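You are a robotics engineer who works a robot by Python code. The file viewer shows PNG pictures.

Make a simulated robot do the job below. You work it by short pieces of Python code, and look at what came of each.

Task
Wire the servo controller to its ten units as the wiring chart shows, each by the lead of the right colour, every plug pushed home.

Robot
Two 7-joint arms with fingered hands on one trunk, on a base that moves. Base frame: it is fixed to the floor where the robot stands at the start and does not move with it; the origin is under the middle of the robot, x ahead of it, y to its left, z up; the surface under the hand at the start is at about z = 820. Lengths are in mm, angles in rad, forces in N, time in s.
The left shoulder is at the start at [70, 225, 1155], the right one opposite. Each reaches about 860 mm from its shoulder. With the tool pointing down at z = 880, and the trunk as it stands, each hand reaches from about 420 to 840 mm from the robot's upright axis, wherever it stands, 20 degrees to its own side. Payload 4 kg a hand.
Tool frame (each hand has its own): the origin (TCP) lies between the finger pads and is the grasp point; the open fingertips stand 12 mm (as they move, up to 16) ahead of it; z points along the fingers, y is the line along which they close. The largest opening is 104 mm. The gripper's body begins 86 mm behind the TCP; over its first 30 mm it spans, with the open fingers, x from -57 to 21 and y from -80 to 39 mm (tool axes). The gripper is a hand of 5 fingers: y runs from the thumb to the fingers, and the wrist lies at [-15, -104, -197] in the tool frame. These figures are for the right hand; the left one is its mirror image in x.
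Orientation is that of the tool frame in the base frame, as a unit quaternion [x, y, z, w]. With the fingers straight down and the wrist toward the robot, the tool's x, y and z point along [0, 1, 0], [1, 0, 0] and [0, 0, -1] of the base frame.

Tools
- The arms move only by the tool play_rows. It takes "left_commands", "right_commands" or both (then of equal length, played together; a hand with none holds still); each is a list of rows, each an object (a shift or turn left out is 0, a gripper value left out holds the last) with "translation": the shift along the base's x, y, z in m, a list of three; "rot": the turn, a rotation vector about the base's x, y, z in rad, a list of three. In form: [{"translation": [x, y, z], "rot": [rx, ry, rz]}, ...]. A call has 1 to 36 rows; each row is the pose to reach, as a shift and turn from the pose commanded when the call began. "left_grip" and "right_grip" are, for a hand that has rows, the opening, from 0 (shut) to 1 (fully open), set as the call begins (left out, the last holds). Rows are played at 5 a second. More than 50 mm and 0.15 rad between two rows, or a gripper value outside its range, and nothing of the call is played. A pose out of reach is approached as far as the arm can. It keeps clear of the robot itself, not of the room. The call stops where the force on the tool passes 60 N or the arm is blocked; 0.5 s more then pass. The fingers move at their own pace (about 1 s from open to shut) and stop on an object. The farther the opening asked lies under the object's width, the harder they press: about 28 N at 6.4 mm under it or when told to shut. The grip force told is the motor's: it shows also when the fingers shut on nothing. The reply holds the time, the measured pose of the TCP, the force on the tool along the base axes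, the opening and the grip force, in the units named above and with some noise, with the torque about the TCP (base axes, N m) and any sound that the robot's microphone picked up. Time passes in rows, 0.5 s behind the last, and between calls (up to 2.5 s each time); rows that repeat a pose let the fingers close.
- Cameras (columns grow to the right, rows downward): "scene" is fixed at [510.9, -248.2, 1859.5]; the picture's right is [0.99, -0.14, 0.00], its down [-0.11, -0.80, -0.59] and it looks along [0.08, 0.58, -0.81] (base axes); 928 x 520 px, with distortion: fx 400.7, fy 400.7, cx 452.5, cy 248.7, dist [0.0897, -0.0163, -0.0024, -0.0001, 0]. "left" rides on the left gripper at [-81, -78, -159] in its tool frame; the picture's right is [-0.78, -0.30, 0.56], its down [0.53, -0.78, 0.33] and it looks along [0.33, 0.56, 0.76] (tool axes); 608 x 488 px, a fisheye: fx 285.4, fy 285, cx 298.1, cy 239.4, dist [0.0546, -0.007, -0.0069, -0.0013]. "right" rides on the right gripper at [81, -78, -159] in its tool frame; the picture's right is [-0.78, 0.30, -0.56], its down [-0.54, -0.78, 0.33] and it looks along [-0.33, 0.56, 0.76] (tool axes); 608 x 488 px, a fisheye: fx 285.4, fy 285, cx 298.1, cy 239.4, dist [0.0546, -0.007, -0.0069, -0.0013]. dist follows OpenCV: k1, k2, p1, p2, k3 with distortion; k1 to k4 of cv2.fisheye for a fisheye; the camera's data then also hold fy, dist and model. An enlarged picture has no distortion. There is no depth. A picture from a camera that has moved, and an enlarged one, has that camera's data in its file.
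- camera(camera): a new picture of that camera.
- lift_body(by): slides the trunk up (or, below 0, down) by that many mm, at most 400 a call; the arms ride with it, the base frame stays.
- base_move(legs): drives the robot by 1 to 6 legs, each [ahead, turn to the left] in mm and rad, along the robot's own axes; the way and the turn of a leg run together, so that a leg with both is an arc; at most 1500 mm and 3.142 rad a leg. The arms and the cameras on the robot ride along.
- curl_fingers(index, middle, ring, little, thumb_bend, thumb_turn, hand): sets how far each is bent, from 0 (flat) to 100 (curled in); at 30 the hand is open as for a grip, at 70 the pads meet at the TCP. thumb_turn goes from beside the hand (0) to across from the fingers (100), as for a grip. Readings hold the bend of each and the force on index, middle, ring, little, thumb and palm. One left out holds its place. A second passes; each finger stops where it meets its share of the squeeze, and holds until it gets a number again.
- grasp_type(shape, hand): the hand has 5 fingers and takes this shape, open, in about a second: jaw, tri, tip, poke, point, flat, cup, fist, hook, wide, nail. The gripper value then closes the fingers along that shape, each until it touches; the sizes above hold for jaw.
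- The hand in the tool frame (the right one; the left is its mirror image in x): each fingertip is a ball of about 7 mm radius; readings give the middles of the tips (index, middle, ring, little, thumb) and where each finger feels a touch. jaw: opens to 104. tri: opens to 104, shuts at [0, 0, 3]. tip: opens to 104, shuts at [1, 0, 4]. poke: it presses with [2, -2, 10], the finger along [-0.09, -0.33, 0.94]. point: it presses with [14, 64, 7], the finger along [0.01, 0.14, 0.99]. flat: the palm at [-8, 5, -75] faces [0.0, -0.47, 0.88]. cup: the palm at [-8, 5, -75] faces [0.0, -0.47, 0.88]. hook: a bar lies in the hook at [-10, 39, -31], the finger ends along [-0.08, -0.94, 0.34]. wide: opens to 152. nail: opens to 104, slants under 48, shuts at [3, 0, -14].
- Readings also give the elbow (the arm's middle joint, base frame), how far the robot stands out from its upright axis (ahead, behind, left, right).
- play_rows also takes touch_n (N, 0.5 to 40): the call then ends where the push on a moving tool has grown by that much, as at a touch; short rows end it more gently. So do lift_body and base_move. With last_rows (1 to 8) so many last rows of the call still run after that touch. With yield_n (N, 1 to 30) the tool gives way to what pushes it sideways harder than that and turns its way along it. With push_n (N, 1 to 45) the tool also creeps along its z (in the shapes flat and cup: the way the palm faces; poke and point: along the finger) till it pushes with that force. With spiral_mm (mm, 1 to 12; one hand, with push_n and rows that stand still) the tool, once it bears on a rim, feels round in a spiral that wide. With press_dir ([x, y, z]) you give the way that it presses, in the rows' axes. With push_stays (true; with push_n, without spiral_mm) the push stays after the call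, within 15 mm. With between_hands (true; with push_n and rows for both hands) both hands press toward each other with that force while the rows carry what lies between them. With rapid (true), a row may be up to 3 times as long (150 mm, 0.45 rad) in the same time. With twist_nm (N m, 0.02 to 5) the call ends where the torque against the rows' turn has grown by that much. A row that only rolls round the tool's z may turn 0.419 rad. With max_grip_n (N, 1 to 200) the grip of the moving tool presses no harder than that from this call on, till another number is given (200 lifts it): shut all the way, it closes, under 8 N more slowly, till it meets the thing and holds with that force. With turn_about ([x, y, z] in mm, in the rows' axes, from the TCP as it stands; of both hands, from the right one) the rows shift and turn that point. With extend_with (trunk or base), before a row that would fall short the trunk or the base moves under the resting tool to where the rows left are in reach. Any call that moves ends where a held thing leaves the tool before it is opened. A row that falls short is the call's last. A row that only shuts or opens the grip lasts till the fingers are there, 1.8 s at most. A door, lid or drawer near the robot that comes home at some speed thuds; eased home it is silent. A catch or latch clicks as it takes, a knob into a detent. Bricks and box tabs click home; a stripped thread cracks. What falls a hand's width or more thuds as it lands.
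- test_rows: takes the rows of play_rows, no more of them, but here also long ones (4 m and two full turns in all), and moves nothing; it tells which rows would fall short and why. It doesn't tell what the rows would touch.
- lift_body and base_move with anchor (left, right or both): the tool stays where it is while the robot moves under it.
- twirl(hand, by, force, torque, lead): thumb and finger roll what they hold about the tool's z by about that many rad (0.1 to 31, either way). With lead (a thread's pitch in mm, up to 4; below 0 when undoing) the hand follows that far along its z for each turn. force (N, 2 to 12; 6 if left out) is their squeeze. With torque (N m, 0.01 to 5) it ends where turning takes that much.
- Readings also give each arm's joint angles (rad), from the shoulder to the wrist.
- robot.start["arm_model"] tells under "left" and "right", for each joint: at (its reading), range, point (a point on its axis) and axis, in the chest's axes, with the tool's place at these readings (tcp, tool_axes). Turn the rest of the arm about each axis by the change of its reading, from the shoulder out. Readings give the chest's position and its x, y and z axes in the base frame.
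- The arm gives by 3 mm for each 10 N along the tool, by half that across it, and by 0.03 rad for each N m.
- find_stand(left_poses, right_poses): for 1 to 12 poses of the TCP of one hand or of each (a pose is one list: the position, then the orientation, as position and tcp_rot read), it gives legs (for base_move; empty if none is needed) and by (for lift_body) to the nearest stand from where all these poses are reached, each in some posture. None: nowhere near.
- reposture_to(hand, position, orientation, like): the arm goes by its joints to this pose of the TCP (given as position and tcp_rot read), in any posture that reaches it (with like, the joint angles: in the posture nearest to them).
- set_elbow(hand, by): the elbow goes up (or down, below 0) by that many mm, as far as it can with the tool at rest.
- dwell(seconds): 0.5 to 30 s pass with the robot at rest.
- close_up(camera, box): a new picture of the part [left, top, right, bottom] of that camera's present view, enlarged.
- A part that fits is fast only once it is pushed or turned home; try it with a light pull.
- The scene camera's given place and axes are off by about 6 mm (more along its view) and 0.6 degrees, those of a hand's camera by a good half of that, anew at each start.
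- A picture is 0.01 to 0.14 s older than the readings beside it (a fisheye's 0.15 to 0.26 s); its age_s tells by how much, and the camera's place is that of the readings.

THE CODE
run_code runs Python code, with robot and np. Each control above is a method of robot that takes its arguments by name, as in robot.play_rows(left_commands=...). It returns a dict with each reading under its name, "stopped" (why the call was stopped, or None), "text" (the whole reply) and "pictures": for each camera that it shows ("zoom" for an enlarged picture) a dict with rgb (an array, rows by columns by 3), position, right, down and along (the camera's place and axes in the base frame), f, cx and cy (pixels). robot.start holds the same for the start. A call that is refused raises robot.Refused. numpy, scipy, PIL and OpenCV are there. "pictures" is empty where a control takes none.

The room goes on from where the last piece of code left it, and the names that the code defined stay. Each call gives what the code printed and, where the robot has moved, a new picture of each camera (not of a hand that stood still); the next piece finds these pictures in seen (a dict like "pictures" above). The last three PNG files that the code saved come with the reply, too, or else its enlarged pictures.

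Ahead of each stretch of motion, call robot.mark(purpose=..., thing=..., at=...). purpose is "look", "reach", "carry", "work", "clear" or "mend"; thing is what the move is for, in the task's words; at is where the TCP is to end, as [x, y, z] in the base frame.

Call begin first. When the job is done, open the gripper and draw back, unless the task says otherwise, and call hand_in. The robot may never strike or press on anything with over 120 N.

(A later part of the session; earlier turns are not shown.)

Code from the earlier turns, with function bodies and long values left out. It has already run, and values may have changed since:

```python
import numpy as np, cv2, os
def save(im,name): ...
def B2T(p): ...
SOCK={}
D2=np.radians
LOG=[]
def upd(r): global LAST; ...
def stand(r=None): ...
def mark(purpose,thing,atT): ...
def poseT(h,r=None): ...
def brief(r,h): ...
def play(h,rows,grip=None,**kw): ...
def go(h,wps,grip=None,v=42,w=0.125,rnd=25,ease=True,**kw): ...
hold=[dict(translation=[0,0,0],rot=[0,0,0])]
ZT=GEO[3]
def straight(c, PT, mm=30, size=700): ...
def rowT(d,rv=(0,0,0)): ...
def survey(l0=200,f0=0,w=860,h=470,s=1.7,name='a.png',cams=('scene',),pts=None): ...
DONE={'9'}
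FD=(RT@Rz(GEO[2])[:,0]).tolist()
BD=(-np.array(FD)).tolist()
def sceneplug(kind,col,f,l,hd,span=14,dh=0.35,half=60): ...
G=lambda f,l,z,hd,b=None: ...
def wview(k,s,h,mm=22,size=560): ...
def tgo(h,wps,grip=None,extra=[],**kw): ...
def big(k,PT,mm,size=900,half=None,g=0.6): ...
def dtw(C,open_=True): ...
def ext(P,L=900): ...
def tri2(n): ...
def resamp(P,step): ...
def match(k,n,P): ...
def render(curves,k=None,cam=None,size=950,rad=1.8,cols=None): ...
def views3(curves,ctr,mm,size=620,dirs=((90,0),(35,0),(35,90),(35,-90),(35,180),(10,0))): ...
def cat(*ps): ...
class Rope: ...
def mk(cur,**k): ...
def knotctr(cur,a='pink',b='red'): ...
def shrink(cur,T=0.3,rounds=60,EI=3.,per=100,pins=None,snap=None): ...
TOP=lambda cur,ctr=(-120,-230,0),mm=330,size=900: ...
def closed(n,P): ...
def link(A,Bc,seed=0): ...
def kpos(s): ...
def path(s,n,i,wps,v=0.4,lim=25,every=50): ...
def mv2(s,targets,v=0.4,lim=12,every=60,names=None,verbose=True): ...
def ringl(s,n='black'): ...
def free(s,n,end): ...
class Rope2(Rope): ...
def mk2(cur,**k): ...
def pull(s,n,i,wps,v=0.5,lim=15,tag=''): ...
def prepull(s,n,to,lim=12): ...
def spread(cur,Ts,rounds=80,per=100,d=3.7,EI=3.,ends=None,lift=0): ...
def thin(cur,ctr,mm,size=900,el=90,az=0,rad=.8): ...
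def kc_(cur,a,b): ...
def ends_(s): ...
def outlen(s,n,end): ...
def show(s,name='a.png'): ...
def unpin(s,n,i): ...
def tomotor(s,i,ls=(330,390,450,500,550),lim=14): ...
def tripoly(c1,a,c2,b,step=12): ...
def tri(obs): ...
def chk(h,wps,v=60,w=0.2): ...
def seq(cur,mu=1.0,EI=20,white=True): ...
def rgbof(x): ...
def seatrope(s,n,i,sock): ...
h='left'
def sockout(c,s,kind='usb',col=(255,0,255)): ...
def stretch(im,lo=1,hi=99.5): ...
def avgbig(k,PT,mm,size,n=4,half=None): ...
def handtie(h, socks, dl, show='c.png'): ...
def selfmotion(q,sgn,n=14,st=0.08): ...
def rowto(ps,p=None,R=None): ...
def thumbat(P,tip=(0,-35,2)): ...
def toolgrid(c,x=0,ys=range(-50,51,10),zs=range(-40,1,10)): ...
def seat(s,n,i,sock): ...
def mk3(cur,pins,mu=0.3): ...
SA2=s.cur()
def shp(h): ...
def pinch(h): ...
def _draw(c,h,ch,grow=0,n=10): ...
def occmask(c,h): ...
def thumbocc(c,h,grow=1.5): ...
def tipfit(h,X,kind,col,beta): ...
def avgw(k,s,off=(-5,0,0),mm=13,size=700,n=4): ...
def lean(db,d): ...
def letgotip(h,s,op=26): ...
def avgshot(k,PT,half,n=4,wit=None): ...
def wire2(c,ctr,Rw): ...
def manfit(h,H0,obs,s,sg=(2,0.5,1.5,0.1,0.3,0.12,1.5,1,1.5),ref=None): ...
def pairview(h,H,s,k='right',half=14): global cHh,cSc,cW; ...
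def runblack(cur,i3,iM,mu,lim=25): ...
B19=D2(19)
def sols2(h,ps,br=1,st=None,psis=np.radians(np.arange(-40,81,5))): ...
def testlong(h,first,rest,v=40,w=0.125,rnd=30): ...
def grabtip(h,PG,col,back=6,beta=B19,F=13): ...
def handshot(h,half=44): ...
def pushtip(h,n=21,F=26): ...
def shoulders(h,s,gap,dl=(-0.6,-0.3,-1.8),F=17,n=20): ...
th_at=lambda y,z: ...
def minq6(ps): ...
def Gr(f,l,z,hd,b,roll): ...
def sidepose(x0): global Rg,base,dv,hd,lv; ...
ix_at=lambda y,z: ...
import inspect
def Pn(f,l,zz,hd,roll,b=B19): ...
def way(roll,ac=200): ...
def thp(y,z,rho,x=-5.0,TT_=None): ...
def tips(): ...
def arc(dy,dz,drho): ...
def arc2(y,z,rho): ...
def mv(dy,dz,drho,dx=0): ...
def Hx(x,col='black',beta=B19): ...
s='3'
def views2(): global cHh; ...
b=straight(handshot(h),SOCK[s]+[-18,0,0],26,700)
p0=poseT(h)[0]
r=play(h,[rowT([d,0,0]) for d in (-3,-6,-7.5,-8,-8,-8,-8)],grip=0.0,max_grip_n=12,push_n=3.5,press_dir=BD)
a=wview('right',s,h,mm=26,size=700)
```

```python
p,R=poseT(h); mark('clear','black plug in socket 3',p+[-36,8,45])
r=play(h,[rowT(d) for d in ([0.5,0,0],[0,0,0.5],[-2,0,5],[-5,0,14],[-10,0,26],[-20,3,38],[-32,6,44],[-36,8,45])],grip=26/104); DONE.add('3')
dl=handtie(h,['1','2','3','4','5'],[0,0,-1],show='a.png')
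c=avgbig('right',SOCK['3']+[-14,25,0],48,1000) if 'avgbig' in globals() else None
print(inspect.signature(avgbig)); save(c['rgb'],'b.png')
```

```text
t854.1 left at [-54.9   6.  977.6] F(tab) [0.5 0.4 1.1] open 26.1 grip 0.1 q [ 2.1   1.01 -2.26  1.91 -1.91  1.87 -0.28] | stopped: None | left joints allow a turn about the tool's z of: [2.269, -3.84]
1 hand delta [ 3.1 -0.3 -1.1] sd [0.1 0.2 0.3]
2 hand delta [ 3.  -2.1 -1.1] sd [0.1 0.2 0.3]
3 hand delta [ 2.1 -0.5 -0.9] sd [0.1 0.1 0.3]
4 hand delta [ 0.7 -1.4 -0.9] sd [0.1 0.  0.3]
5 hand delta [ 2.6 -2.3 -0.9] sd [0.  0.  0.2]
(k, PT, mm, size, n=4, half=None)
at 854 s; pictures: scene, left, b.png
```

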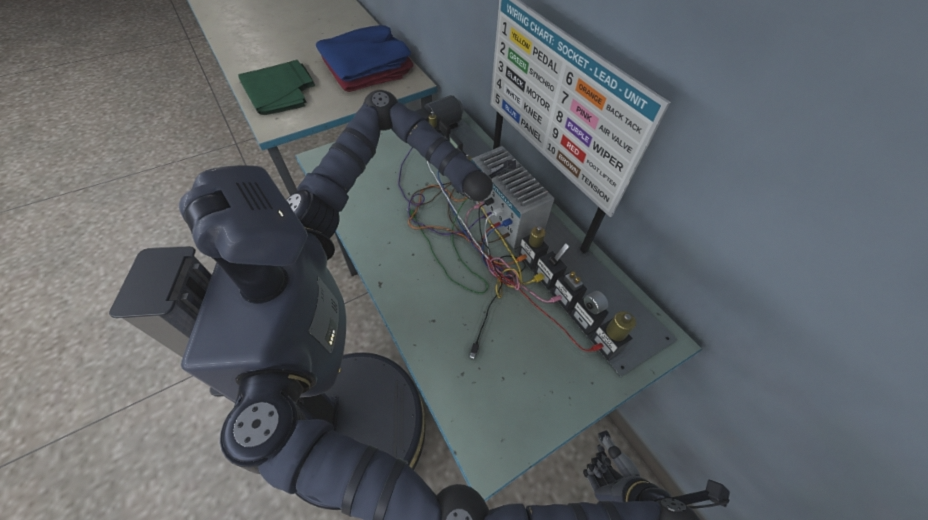

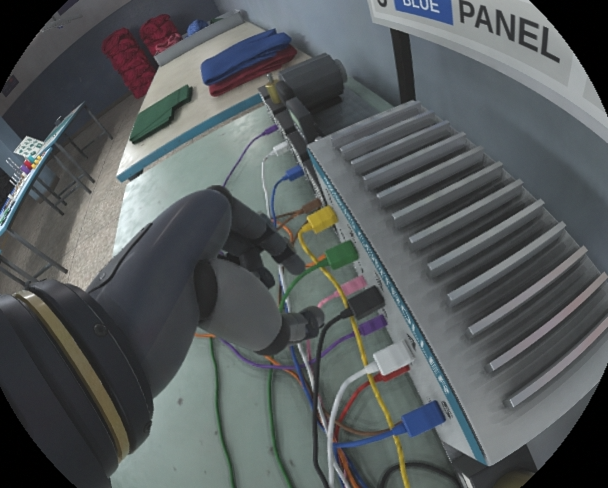

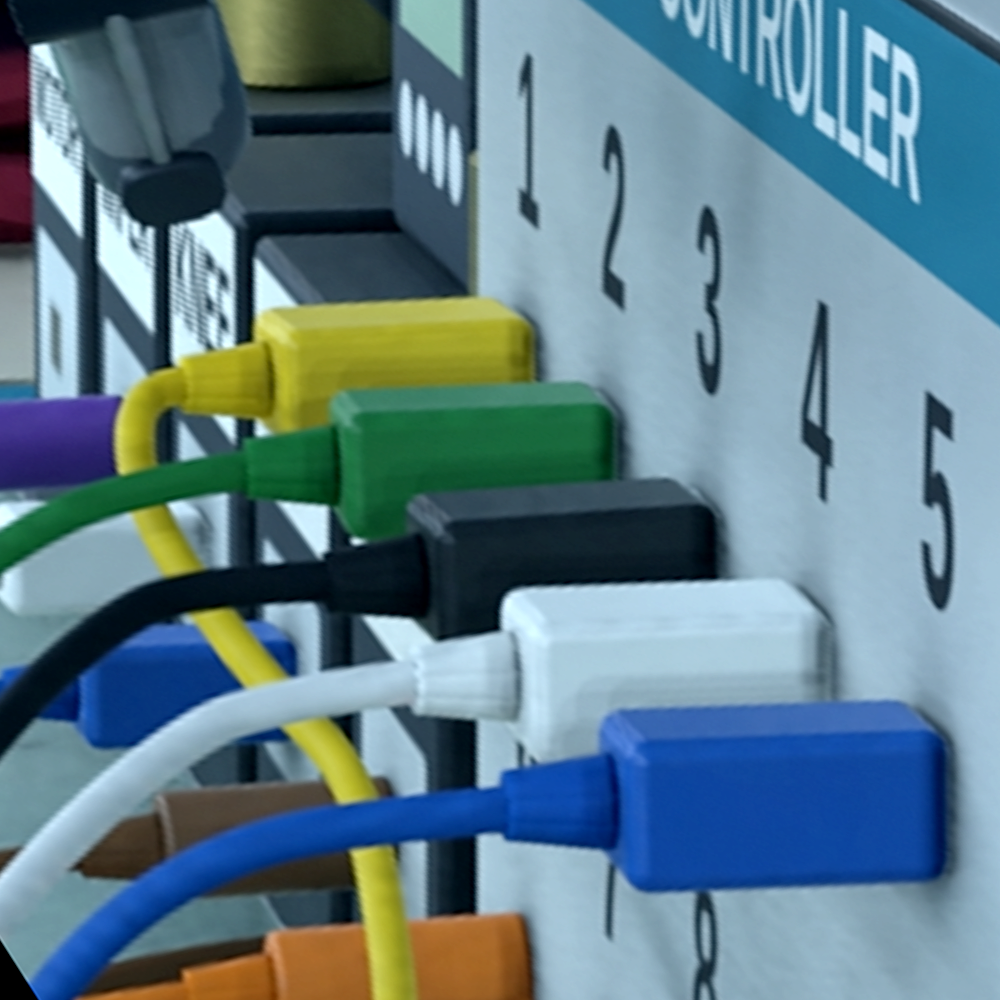

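```python
dl=handtie(h,['1','2','3','4','5'],[2.7,-1.5,-1],show='b.png')
ims=[]
for s_ in '12345':
    c=avgbig('left',SOCK[s_]+[-6,0,0]-np.array([2.7,-1.5,-1]),14,400); ims.append(c['rgb'])
ims2=[]
for s_ in '12345':
    c=avgbig('right',SOCK[s_]+[-3,0,2],12,400); ims2.append(c['rgb'])
save(np.vstack([np.hstack(ims),np.hstack(ims2)]),'a.png')
```

```text
1 hand delta [ 3.1 -0.3 -1.1] sd [0.1 0.2 0.3]
2 hand delta [ 3.  -2.1 -1.1] sd [0.1 0.2 0.3]
3 hand delta [ 2.1 -0.5 -1. ] sd [0.1 0.1 0.3]
4 hand delta [ 2.5 -1.4 -0.9] sd [0.1 0.  0.2]
5 hand delta [ 2.6 -2.3 -0.9] sd [0.  0.  0.2]
at 854 s; pictures: a.png
```

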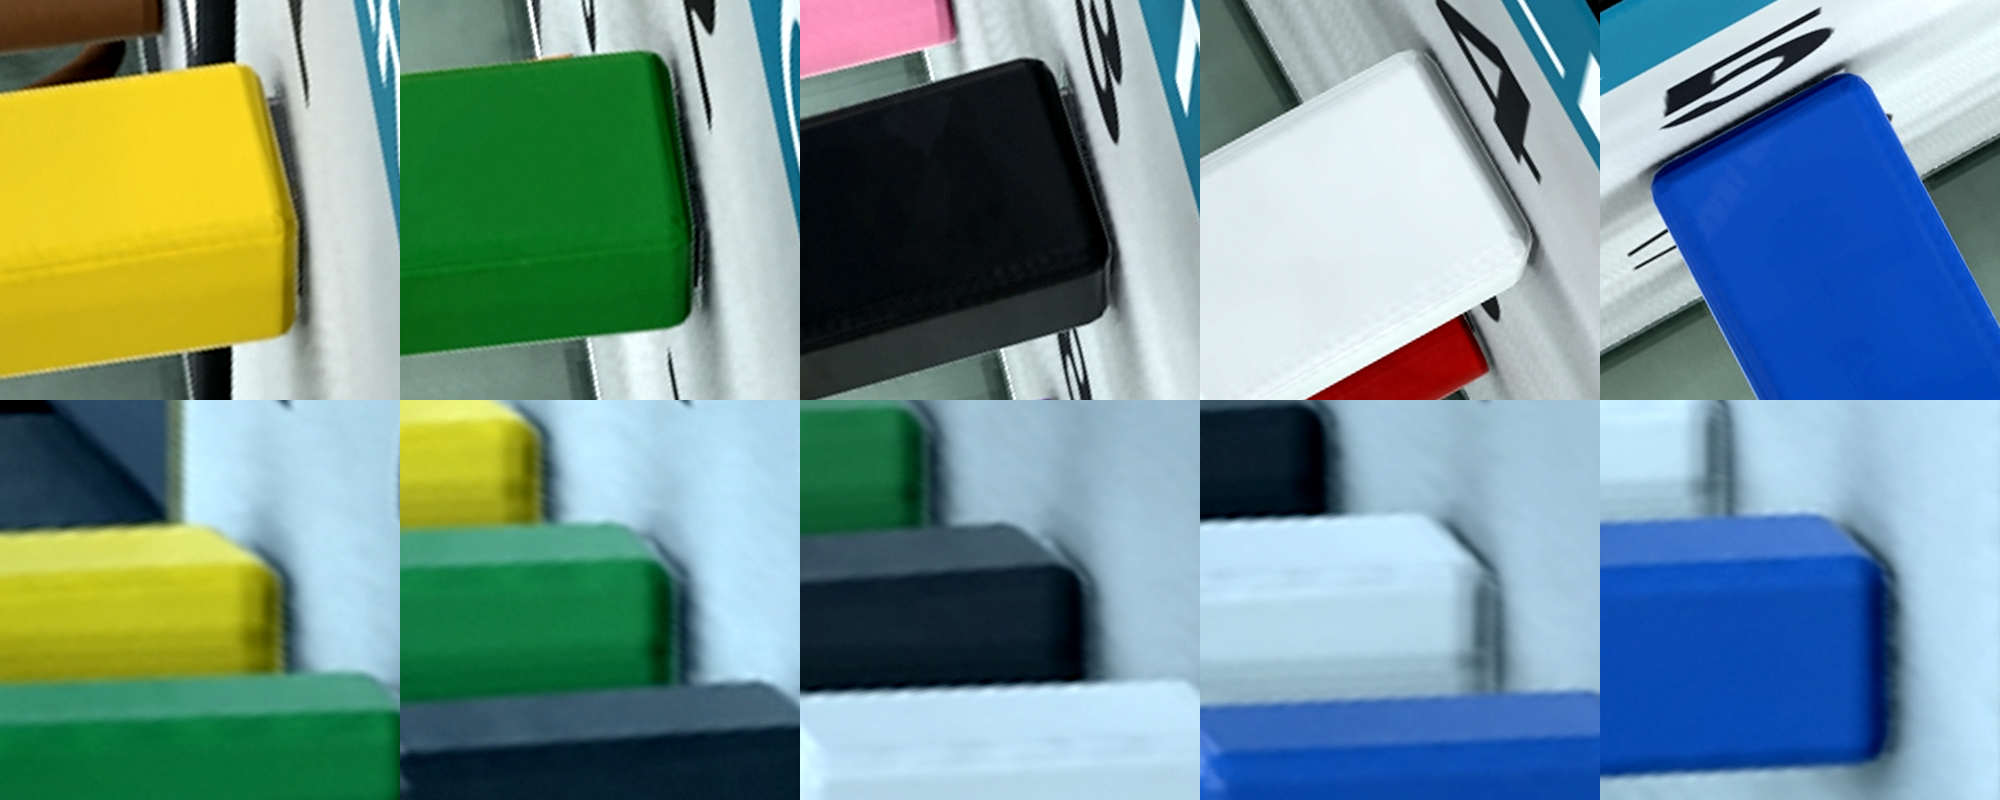

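```python
s='2'; Rn=G(0,0,0,0,B19)[1]
pp=SOCK[s]+[-0.6-26.7-9,0,1.0]-np.array([0.5,-0.8,-1.3]); tgt=pp-Rn@(np.array([-4,0,-14.])+[0,-0.8,0]); print(tgt)
mark('reach','green plug in socket 2',tgt)
r=upd(robot.grasp_type(shape='nail',hand='left')); brief(r,h)
p,R=poseT(h)
wps=[(np.r_[tgt[:2]+[-3,0],968],Rn),(tgt+[-2,0,22],Rn)]
r=tgo(h,wps,grip=15/104,v=13,w=0.05,rnd=12); print(r['left_fingertips'][0],r['left_fingertips'][4])
a=big('right',pp+[8,0,10],40,700); b=straight(handshot(h,60),pp+[8,0,8],34,700); save(np.hstack([a['rgb'],stretch(b['rgb'])]),'a.png')
```

```text
[-34.89   47.123 915.248]
t855.0 left at [-54.7   5.9 977.4] F(tab) [-0.5  0.1 -0.9] open 96.7 grip 0.1 q [ 2.1   1.01 -2.26  1.9  -1.9   1.87 -0.28] | stopped: None | 
t857.7 left at [-37.5  45.  937.9] F(tab) [ 0.5 -0.  -1. ] open 15.7 grip 0.1 q [ 2.03  1.16 -2.24  1.87 -2.01  1.75 -0.33] | stopped: None | left joints allow a turn about the tool's z of: [2.094, -3.84]
[-3.5, 13.3, -13.9] [-2.3, -16.3, -14.9]
at 858 s; pictures: scene, left, a.png
```

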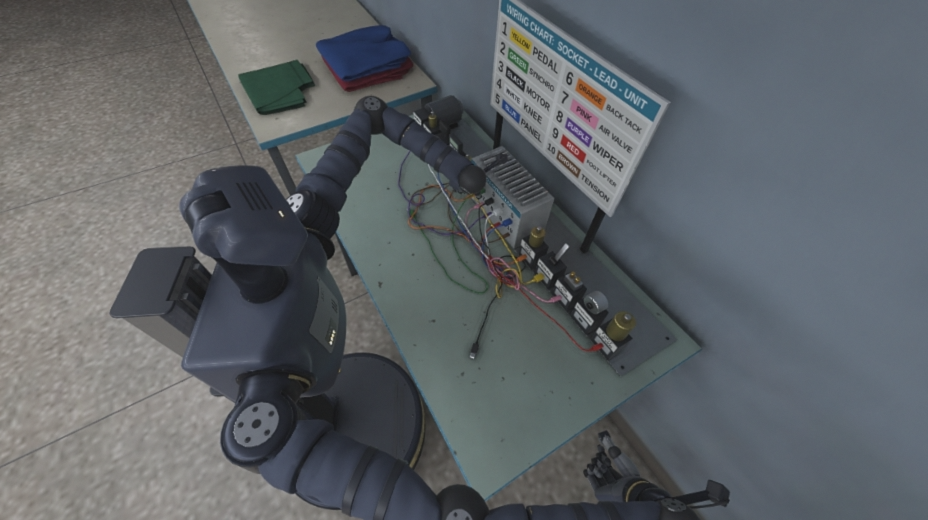

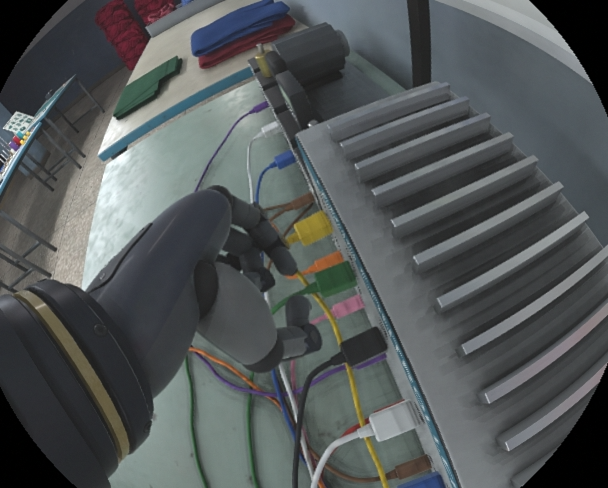

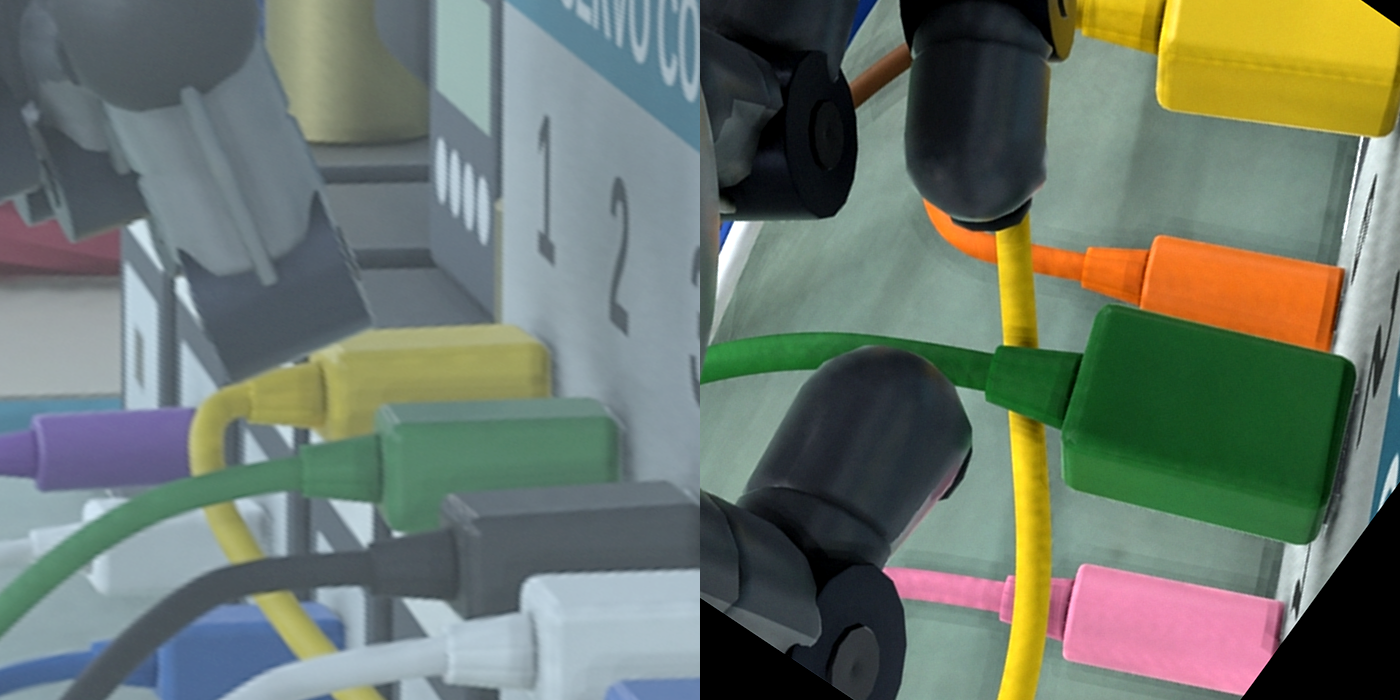

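```python
dl=handtie(h,['1','2','3'],[0,-0.8,-1.3],show='c.png'); d0=np.median(dl,0); print(d0)
pp=SOCK[s]+[-0.6-26.7-9,0,1.0]-d0; tgt=pp-Rn@(np.array([-3.5,-1.2,-14.]))
mark('work','green plug in socket 2: press it home',tgt+[3,0,0])
r=go(h,[(tgt+[-1,0,8],Rn),(tgt,Rn)],v=4.5,w=0.04,rnd=3,touch_n=4); p0=poseT(h)[0]
if r['stopped'] is None:
    r=play(h,[rowT([d,0,0]) for d in [0,0,1,2.5,4,6,8,10]+[11]*4],grip=0.0,max_grip_n=20,push_n=26,press_dir=FD)
    print('went',(poseT(h)[0]-p0).round(1),r['left_fingertips'][0],r['left_fingertips'][4],r['left_finger forces'])
a=big('right',pp+[14,0,4],34,700); b=straight(handshot(h,60),pp+[14,0,0],30,700); save(np.hstack([a['rgb'],stretch(b['rgb'])]),'a.png')
```

```text
1 hand delta [-0.7  1.6 -1.3] sd [0.  0.2 0.3]
2 hand delta [-0.7 -0.4 -1.2] sd [0.1 0.1 0.3]
3 hand delta [-0.5  0.  -1.3] sd [0.1 0.1 0.3]
[-0.704  0.009 -1.262]
t859.6 left at [-33.1  47.2 912.7] F(tab) [0.3 0.1 0.3] open 15.1 grip 0.0 q [ 1.96  1.14 -2.25  1.83 -2.02  1.7  -0.3 ] | stopped: None | left joints allow a turn about the tool's z of: [2.269, -3.84]
t863.5 left at [-31.4  47.5 913.7] F(tab) [-26.8  -0.6   0. ] open 2.0 grip 20.3 q [ 1.95  1.12 -2.25  1.8  -2.02  1.69 -0.31] | stopped: None | left_mean force: [-25.77, -11.15, 0.1] ; left_touch: [[-7.2, 1.8, -11.4], -, -, -, [-2.1, -5.2, -15.9]] ; right_mean force: [-0.11, -0.09, -0.33] ; left joints allow a turn about the tool's z of: [2.094, -3.84]
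went [1.7 0.3 1. ] [-3.6, 6.1, -13.5] [-2.3, -9.4, -15.8] [32.5, 0.0, 0.1, 0.0, 15.6, 0.0]
at 864 s; pictures: scene, left, c.png, a.png
```

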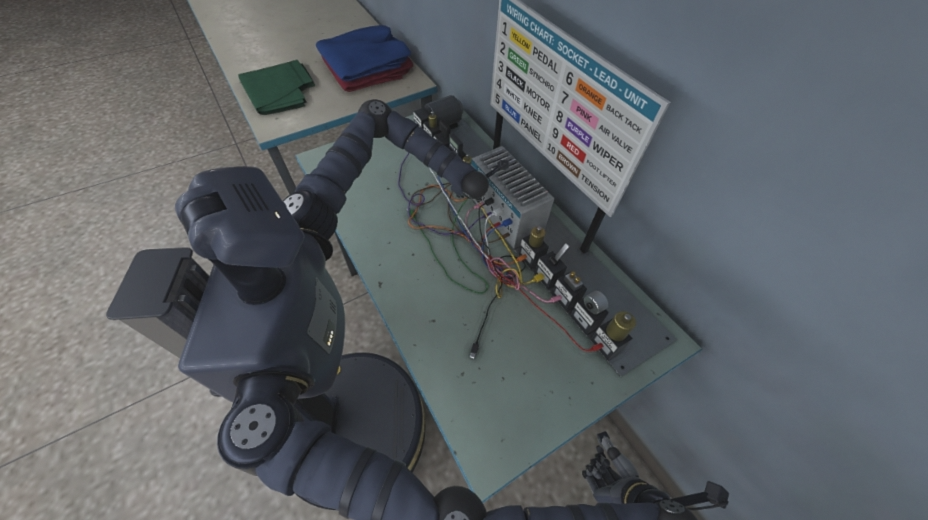

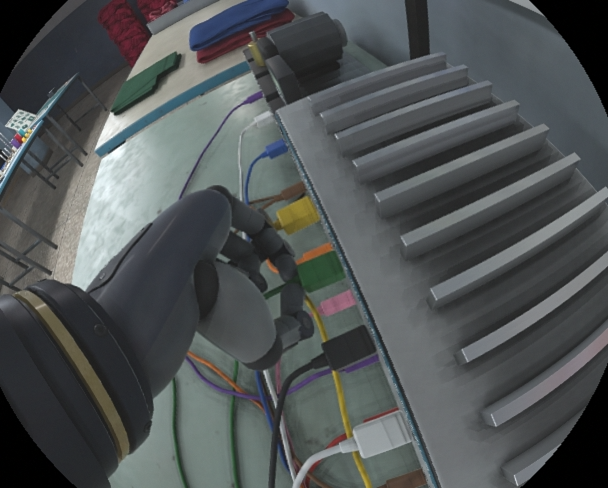

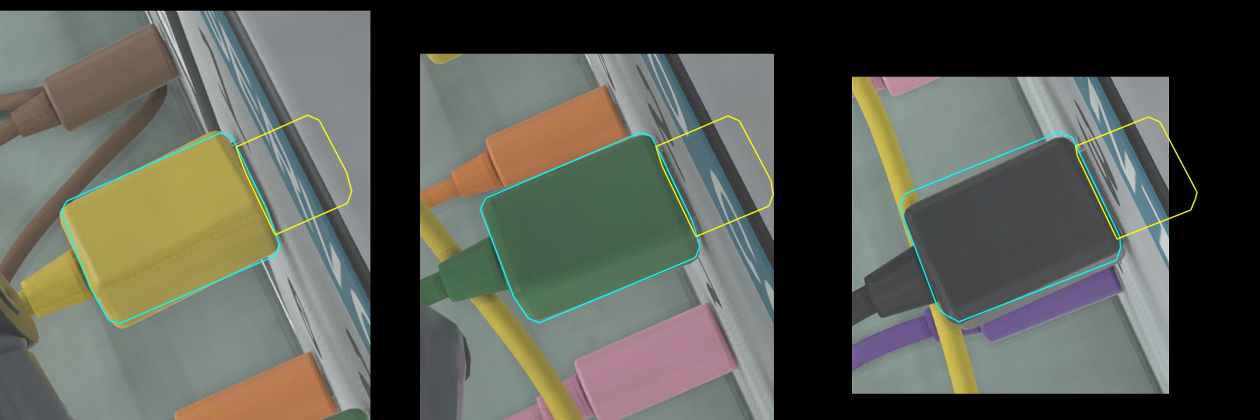

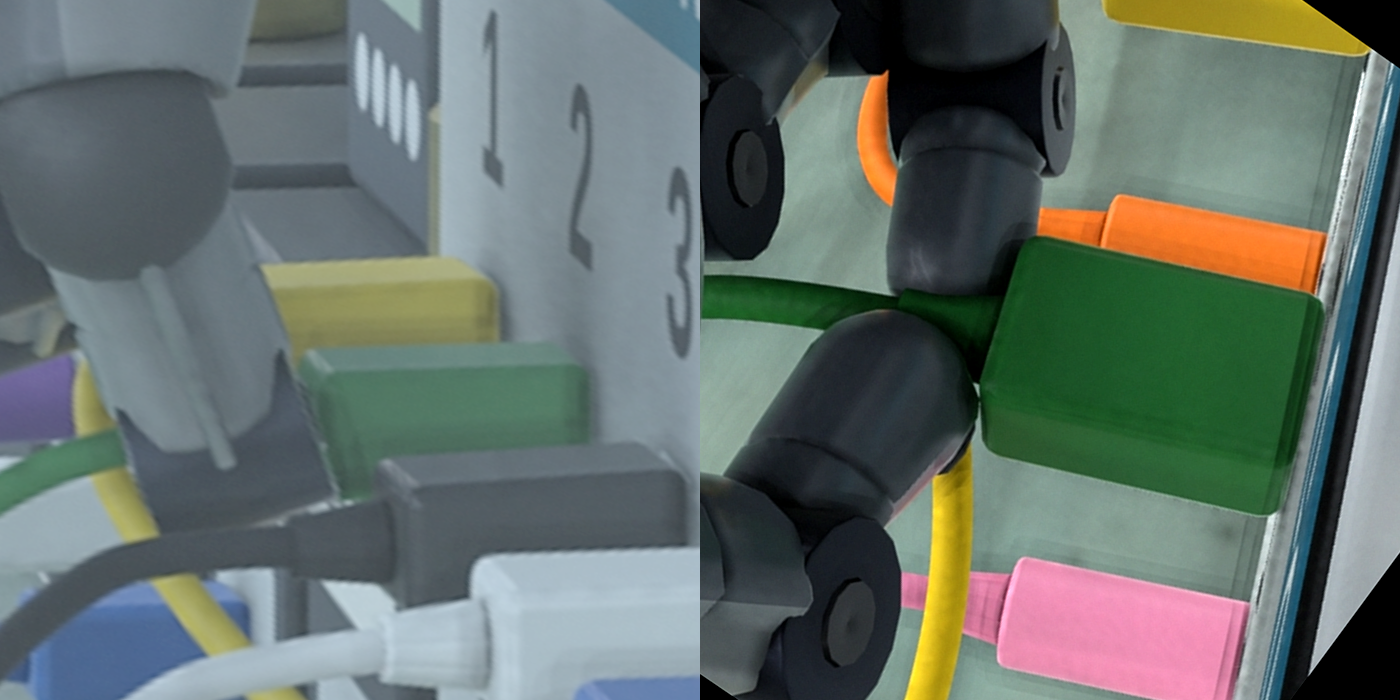

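```python
p,R=poseT(h); mark('clear','green plug in socket 2',p+[-22,0,42])
r=play(h,[rowT([-5,0,0]),rowT([-10,0,0]),rowT([-13,0,0])])
r=play(h,[rowT(d) for d in ([-1,0,1],[-2,0,7],[-5,0,18],[-11,0,31],[-20,0,42])],grip=16/104)
out=survey(l0=150,f0=0,w=640,h=400,s=2.2,cams=('scene','right'))
```

```text
t864.4 left at [-31.6  48.  913. ] F(tab) [-1.2 -0.2  0.2] open 1.3 grip 19.8 q [ 1.96  1.14 -2.24  1.83 -2.03  1.7  -0.3 ] | stopped: None | left_touch: [[-5.3, 1.9, -13.9], -, -, -, [-2.8, -3.8, -15.6]] ; left joints allow a turn about the tool's z of: [2.269, -3.84]
t865.8 left at [-51.6  48.3 957.9] F(tab) [-0.3  0.2  0.2] open 17.2 grip 0.0 q [ 2.05  1.2  -2.2   1.92 -2.    1.83 -0.33] | stopped: None | left joints allow a turn about the tool's z of: [2.094, -3.84]
at 866 s; pictures: scene, left, a.png, b.png
```

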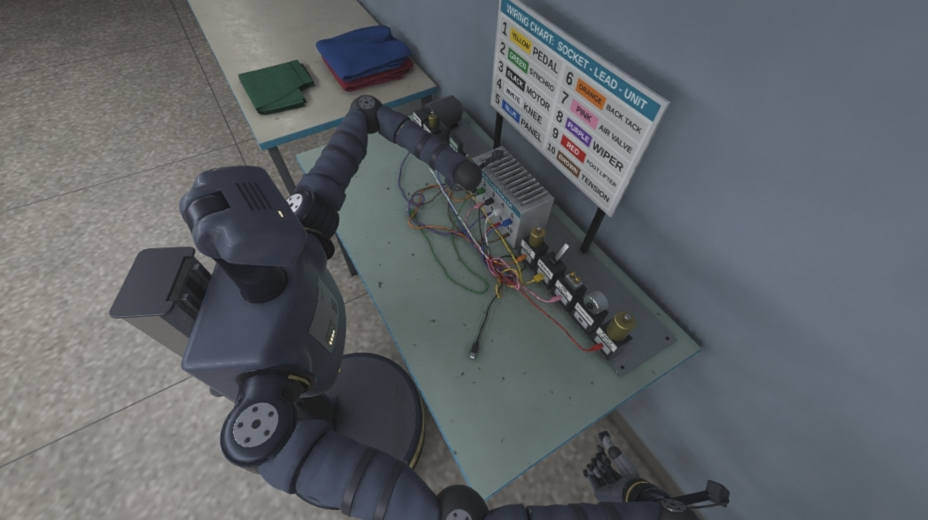

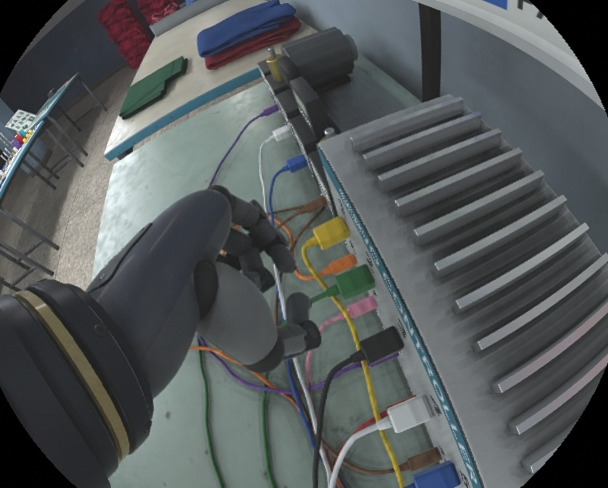

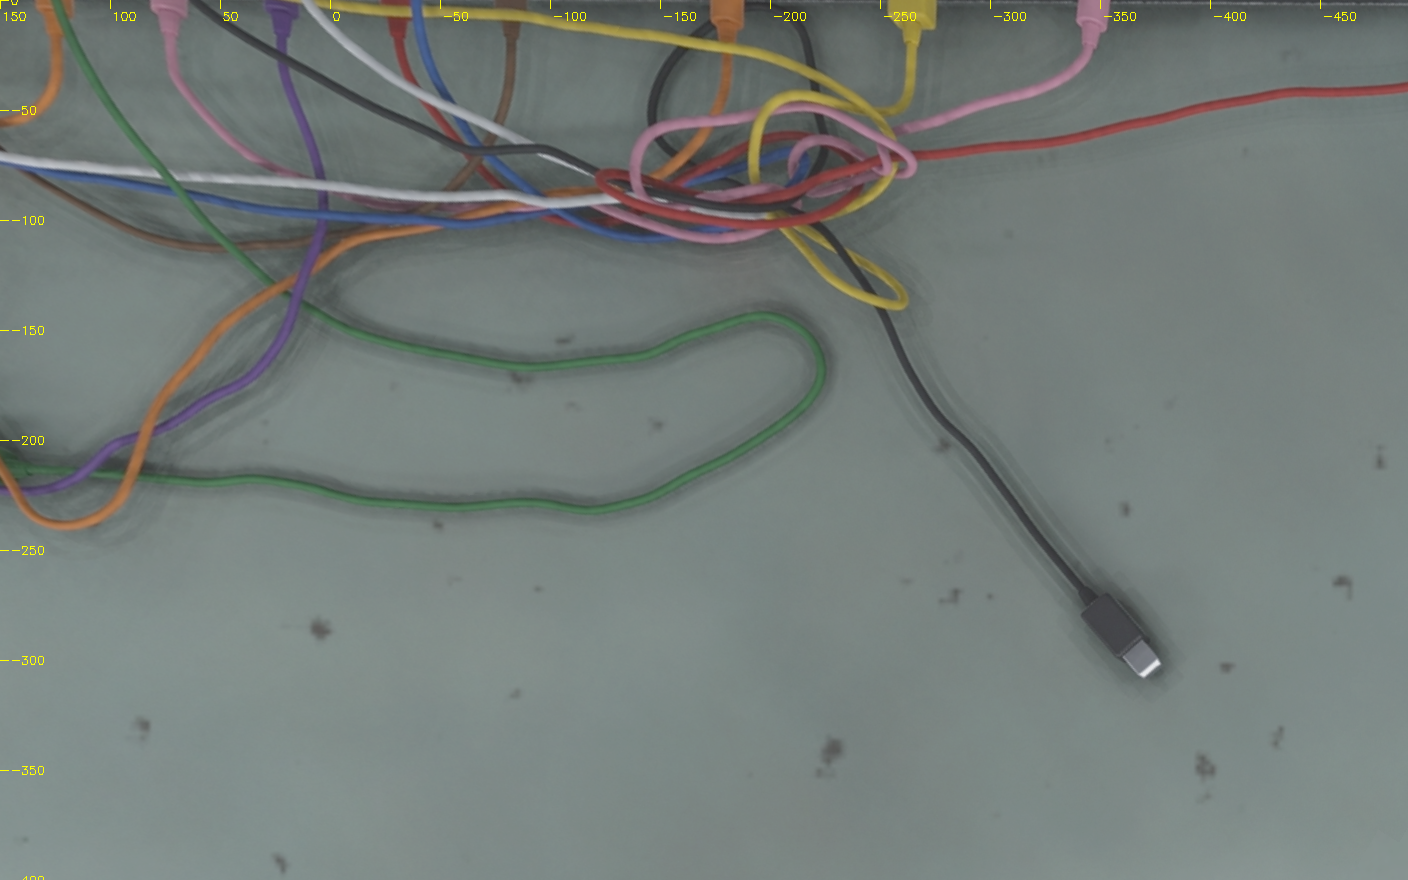

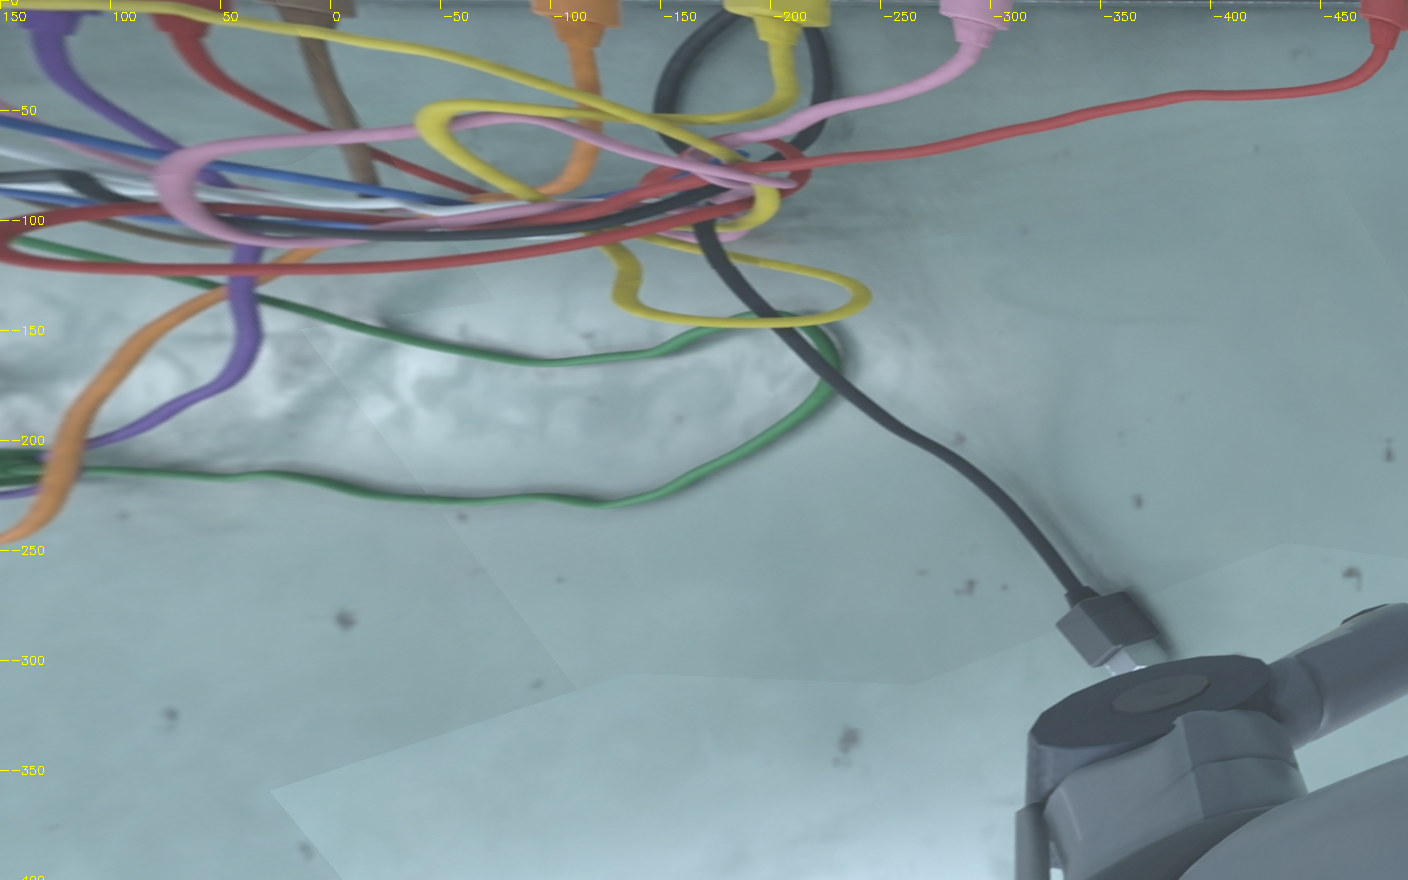

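```python
a=avgbig('scene',[-85,-205,ZT+40],105,1000); b=avgbig('right',[-85,-205,ZT+40],90,1000); save(a['rgb'],'a.png'); save(b['rgb'],'b.png')
XK1,im=sceneplug('usb','black',-285,-356,D2(217)); print(XK1,np.degrees(XK1[3])); save(im,'c.png')
```

```text
black score 0.94 [-284.1 -356.2  824.6] hd 220.2 pitch -0.5 roll -3.1
[-284.115 -356.153  824.597    3.842   -0.008   -0.054] 220.15558248940715
at 866 s; pictures: a.png, b.png, c.png
```

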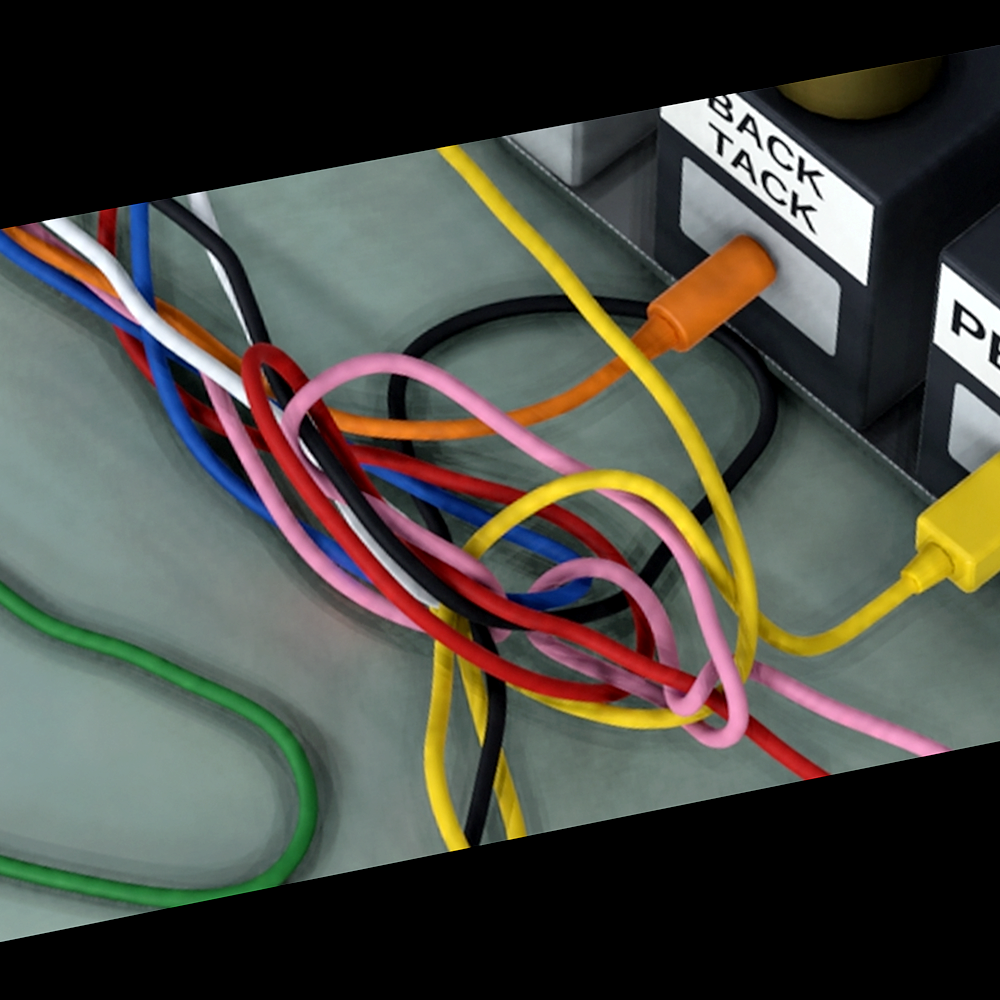

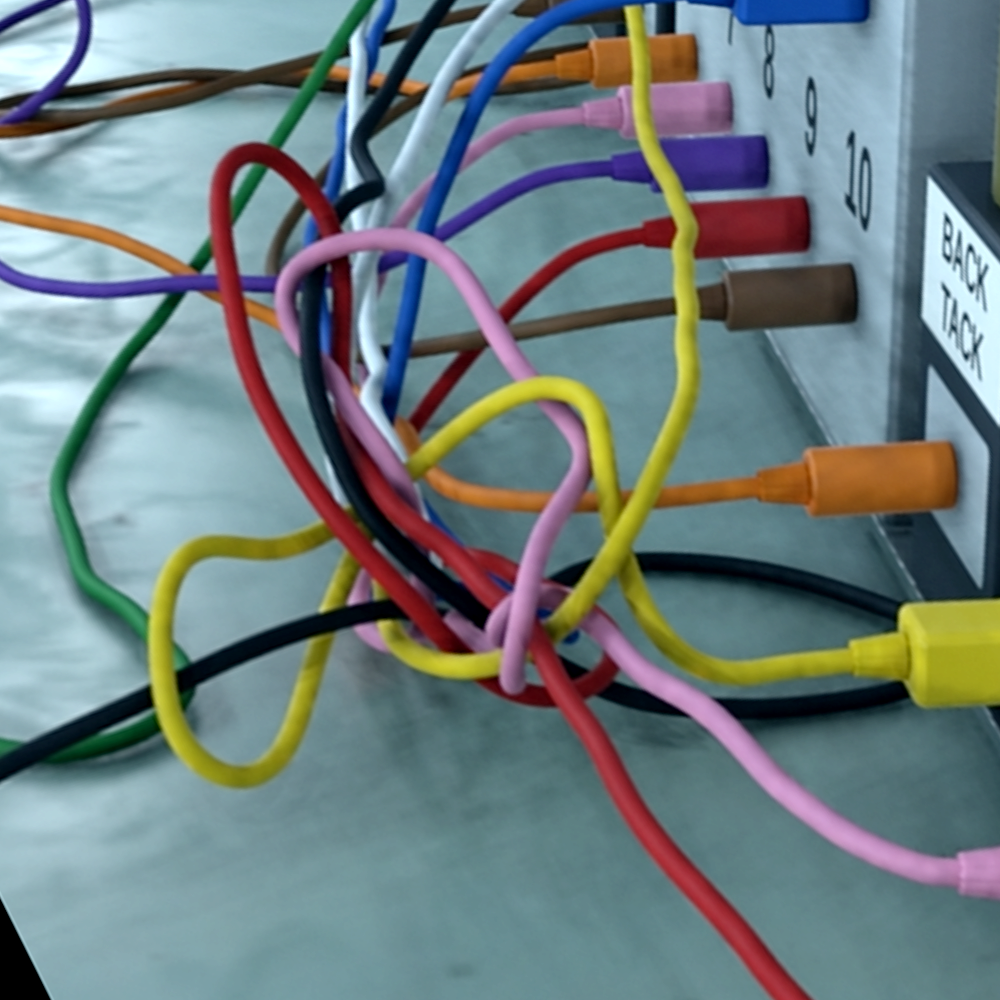

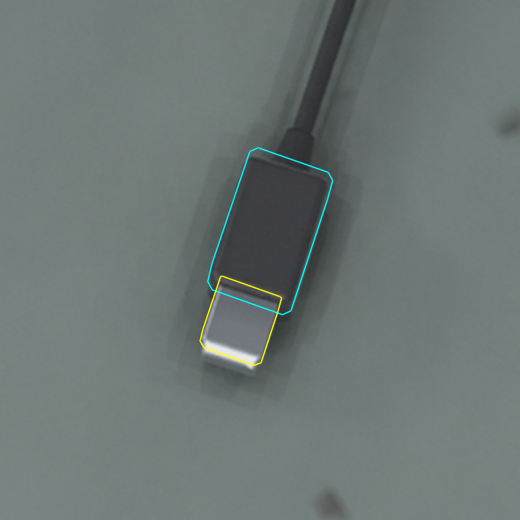

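```python
print(type(SA2)); 
cur=SA2 if isinstance(SA2,dict) else SA2.cur()
for k,v in cur.items(): print(k,len(v),round(np.linalg.norm(np.diff(v,axis=0),axis=1).sum()),v[0].round(),v[-1].round())
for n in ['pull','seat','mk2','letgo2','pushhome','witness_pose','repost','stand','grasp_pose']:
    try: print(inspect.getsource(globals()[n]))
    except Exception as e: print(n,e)
```

```text
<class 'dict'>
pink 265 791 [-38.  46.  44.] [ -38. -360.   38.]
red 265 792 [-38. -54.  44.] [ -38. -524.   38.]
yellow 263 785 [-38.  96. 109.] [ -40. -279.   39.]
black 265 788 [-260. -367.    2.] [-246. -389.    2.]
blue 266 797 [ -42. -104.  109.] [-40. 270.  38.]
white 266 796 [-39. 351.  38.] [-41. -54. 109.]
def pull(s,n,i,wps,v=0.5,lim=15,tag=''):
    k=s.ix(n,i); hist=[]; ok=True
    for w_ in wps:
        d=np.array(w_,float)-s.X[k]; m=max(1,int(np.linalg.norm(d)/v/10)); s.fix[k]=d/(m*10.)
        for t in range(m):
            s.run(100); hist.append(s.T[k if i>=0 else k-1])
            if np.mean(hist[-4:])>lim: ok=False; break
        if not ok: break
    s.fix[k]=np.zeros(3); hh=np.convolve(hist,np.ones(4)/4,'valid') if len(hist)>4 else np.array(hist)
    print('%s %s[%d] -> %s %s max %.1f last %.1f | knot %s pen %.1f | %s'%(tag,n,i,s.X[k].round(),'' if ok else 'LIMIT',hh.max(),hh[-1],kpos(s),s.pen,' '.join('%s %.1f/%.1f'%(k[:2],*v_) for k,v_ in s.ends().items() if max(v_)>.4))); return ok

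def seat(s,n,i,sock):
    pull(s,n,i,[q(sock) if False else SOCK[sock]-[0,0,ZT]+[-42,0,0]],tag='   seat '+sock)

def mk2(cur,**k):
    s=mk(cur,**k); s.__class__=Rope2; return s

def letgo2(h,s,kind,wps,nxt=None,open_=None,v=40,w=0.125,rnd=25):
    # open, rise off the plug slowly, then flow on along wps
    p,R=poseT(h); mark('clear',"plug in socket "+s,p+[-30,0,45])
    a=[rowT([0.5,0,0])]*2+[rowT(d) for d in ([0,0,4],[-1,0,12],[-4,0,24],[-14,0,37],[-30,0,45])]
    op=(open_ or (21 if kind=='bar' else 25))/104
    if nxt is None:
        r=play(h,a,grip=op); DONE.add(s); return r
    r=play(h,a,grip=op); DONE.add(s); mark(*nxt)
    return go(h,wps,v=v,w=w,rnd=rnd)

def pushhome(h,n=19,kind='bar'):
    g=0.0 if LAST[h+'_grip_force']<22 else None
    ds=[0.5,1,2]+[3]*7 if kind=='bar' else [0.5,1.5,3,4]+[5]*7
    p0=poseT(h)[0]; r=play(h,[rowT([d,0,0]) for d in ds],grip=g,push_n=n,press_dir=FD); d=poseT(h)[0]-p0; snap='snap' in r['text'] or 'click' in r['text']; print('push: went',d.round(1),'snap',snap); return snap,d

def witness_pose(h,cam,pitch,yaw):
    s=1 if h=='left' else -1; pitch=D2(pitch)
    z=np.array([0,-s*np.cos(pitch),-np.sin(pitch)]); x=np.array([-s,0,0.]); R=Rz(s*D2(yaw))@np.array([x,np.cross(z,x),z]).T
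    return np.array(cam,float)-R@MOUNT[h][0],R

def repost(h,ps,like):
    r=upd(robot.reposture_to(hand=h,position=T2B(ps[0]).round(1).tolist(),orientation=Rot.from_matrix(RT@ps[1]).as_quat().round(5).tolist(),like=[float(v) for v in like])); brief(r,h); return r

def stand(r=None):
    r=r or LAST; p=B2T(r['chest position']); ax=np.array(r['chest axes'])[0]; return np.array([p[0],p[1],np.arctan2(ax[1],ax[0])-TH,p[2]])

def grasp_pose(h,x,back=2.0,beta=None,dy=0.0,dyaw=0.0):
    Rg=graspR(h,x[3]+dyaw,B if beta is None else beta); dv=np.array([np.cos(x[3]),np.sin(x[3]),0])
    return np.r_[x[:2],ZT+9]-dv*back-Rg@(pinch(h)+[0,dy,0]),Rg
at 866 s; pictures: none, as the robot has not moved
```

```python
last=None
for r in LOG:
    st=stand(r); pl=B2T(np.array(r['left_position'])); pr=B2T(np.array(r['right_position']))
    snap='snap' in r['text'] or 'click' in r['text']
    if snap or last is None or np.linalg.norm(st[:2]-last[:2])>30 or abs(st[2]-last[2])>0.05:
        print('%.0f'%r['clock'],'SNAP' if snap else 'move',st.round(2),'L',pl.round(),'R',pr.round(),np.round(r['left_joint angles'],2) if snap else '')
    last=st
```

```text
8 move [-738.95   13.62    0.3  1155.3 ] L [-545.  593. 1192.] R [-339.  201. 1240.] 
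52 SNAP [-740.43   13.68    0.3  1157.7 ] L [-548.  593. 1193.] R [-11. -55. 852.] [-0.11  1.45  1.08  1.88  1.58 -1.9   0.21]
139 SNAP [-740.97   13.69    0.3  1155.7 ] L [-201.  322.  975.] R [ -10. -526.  847.] [ 1.64  0.74 -1.74  1.31 -0.96  1.21 -1.19]
162 SNAP [-739.     11.91    0.3  1154.8 ] L [-201.  322.  973.] R [ -10. -364.  849.] [ 1.64  0.74 -1.74  1.31 -0.96  1.21 -1.19]
187 SNAP [-738.34   12.72    0.3  1152.4 ] L [-202.  321.  974.] R [-13.  43. 856.] [ 1.64  0.74 -1.74  1.31 -0.96  1.22 -1.19]
204 move [-689.26 -172.28   -0.47 1155.6 ] L [-165.  112.  990.] R [-384. -617.  972.] 
227 SNAP [-691.32 -172.3    -0.47 1150.5 ] L [  -6. -196.  846.] R [-215. -684.  974.] [ 1.55  0.39 -1.94  1.08 -1.81  1.78 -0.27]
269 SNAP [-691.54 -172.86   -0.47 1154.1 ] L [-13.  98. 851.] R [-216. -684.  974.] [ 1.29  1.22 -1.56  1.6   0.91 -1.73  2.56]
307 SNAP [-692.08 -172.31   -0.47 1153.2 ] L [ -14. -103.  854.] R [-215. -684.  974.] [ 1.33  0.73 -1.56  1.44  0.96 -1.94  2.83]
334 SNAP [-692.12 -172.94   -0.47 1153.5 ] L [-10. 190. 846.] R [-215. -683.  974.] [ 1.31  1.38 -1.63  1.56  0.9  -1.55  2.43]
358 SNAP [-692.57 -172.98   -0.47 1156.8 ] L [ -11. -278.  848.] R [-215. -684.  974.] [ 1.38  0.15 -1.63  0.78  1.01 -1.9   2.78]
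442 SNAP [-691.64 -173.36   -0.47 1161.4 ] L [-16. 100. 915.] R [-215. -684.  974.] [ 1.61  1.09 -1.88  1.53  0.98 -1.96  2.45]
483 move [-690.88 -173.34   -0.69 1163.1 ] L [-280. -510.  928.] R [-337. -776.  972.] 
502 move [-689.14 -173.84   -0.47 1160.5 ] L [-240. -327.  902.] R [-212. -684.  972.] 
518 SNAP [-691.76 -171.8    -0.47 1161.5 ] L [-15.  -4. 852.] R [-215. -683.  974.] [ 1.59  0.96 -1.97  1.57 -2.02  1.68 -0.41]
554 SNAP [-693.39 -173.4    -0.47 1156.2 ] L [-13. 436. 845.] R [-214. -683.  974.] [ 1.74  1.48 -2.27  0.95 -1.98  1.05 -1.22]
584 SNAP [-690.36 -173.66   -0.47 1154.3 ] L [-11. 269. 844.] R [-214. -682.  974.] [ 1.32  1.53 -1.68  1.48 -2.22  1.31 -0.9 ]
614 SNAP [-692.44 -173.46   -0.47 1155.5 ] L [  -8. -103.  918.] R [-214. -682.  974.] [-1.16  2.56  0.72  1.51 -1.62  1.54 -0.19]
664 SNAP [-692.56 -172.44   -0.47 1152.8 ] L [ -6. -55. 932.] R [-215. -682.  975.] [-1.04  2.5   0.59  1.54 -1.55  1.5  -0.3 ]
714 SNAP [-693.17 -173.92   -0.47 1151.2 ] L [-10. 354. 845.] R [-214. -681.  973.] [-0.79  2.1  -0.36  1.3  -1.65  0.67 -0.83]
849 SNAP [-692.39 -174.67   -0.47 1153.1 ] L [-10.  -4. 934.] R [-215. -682.  973.] [ 1.97  0.9  -2.29  1.68 -1.92  1.71 -0.33]
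at 866 s; pictures: none, as the robot has not moved
```

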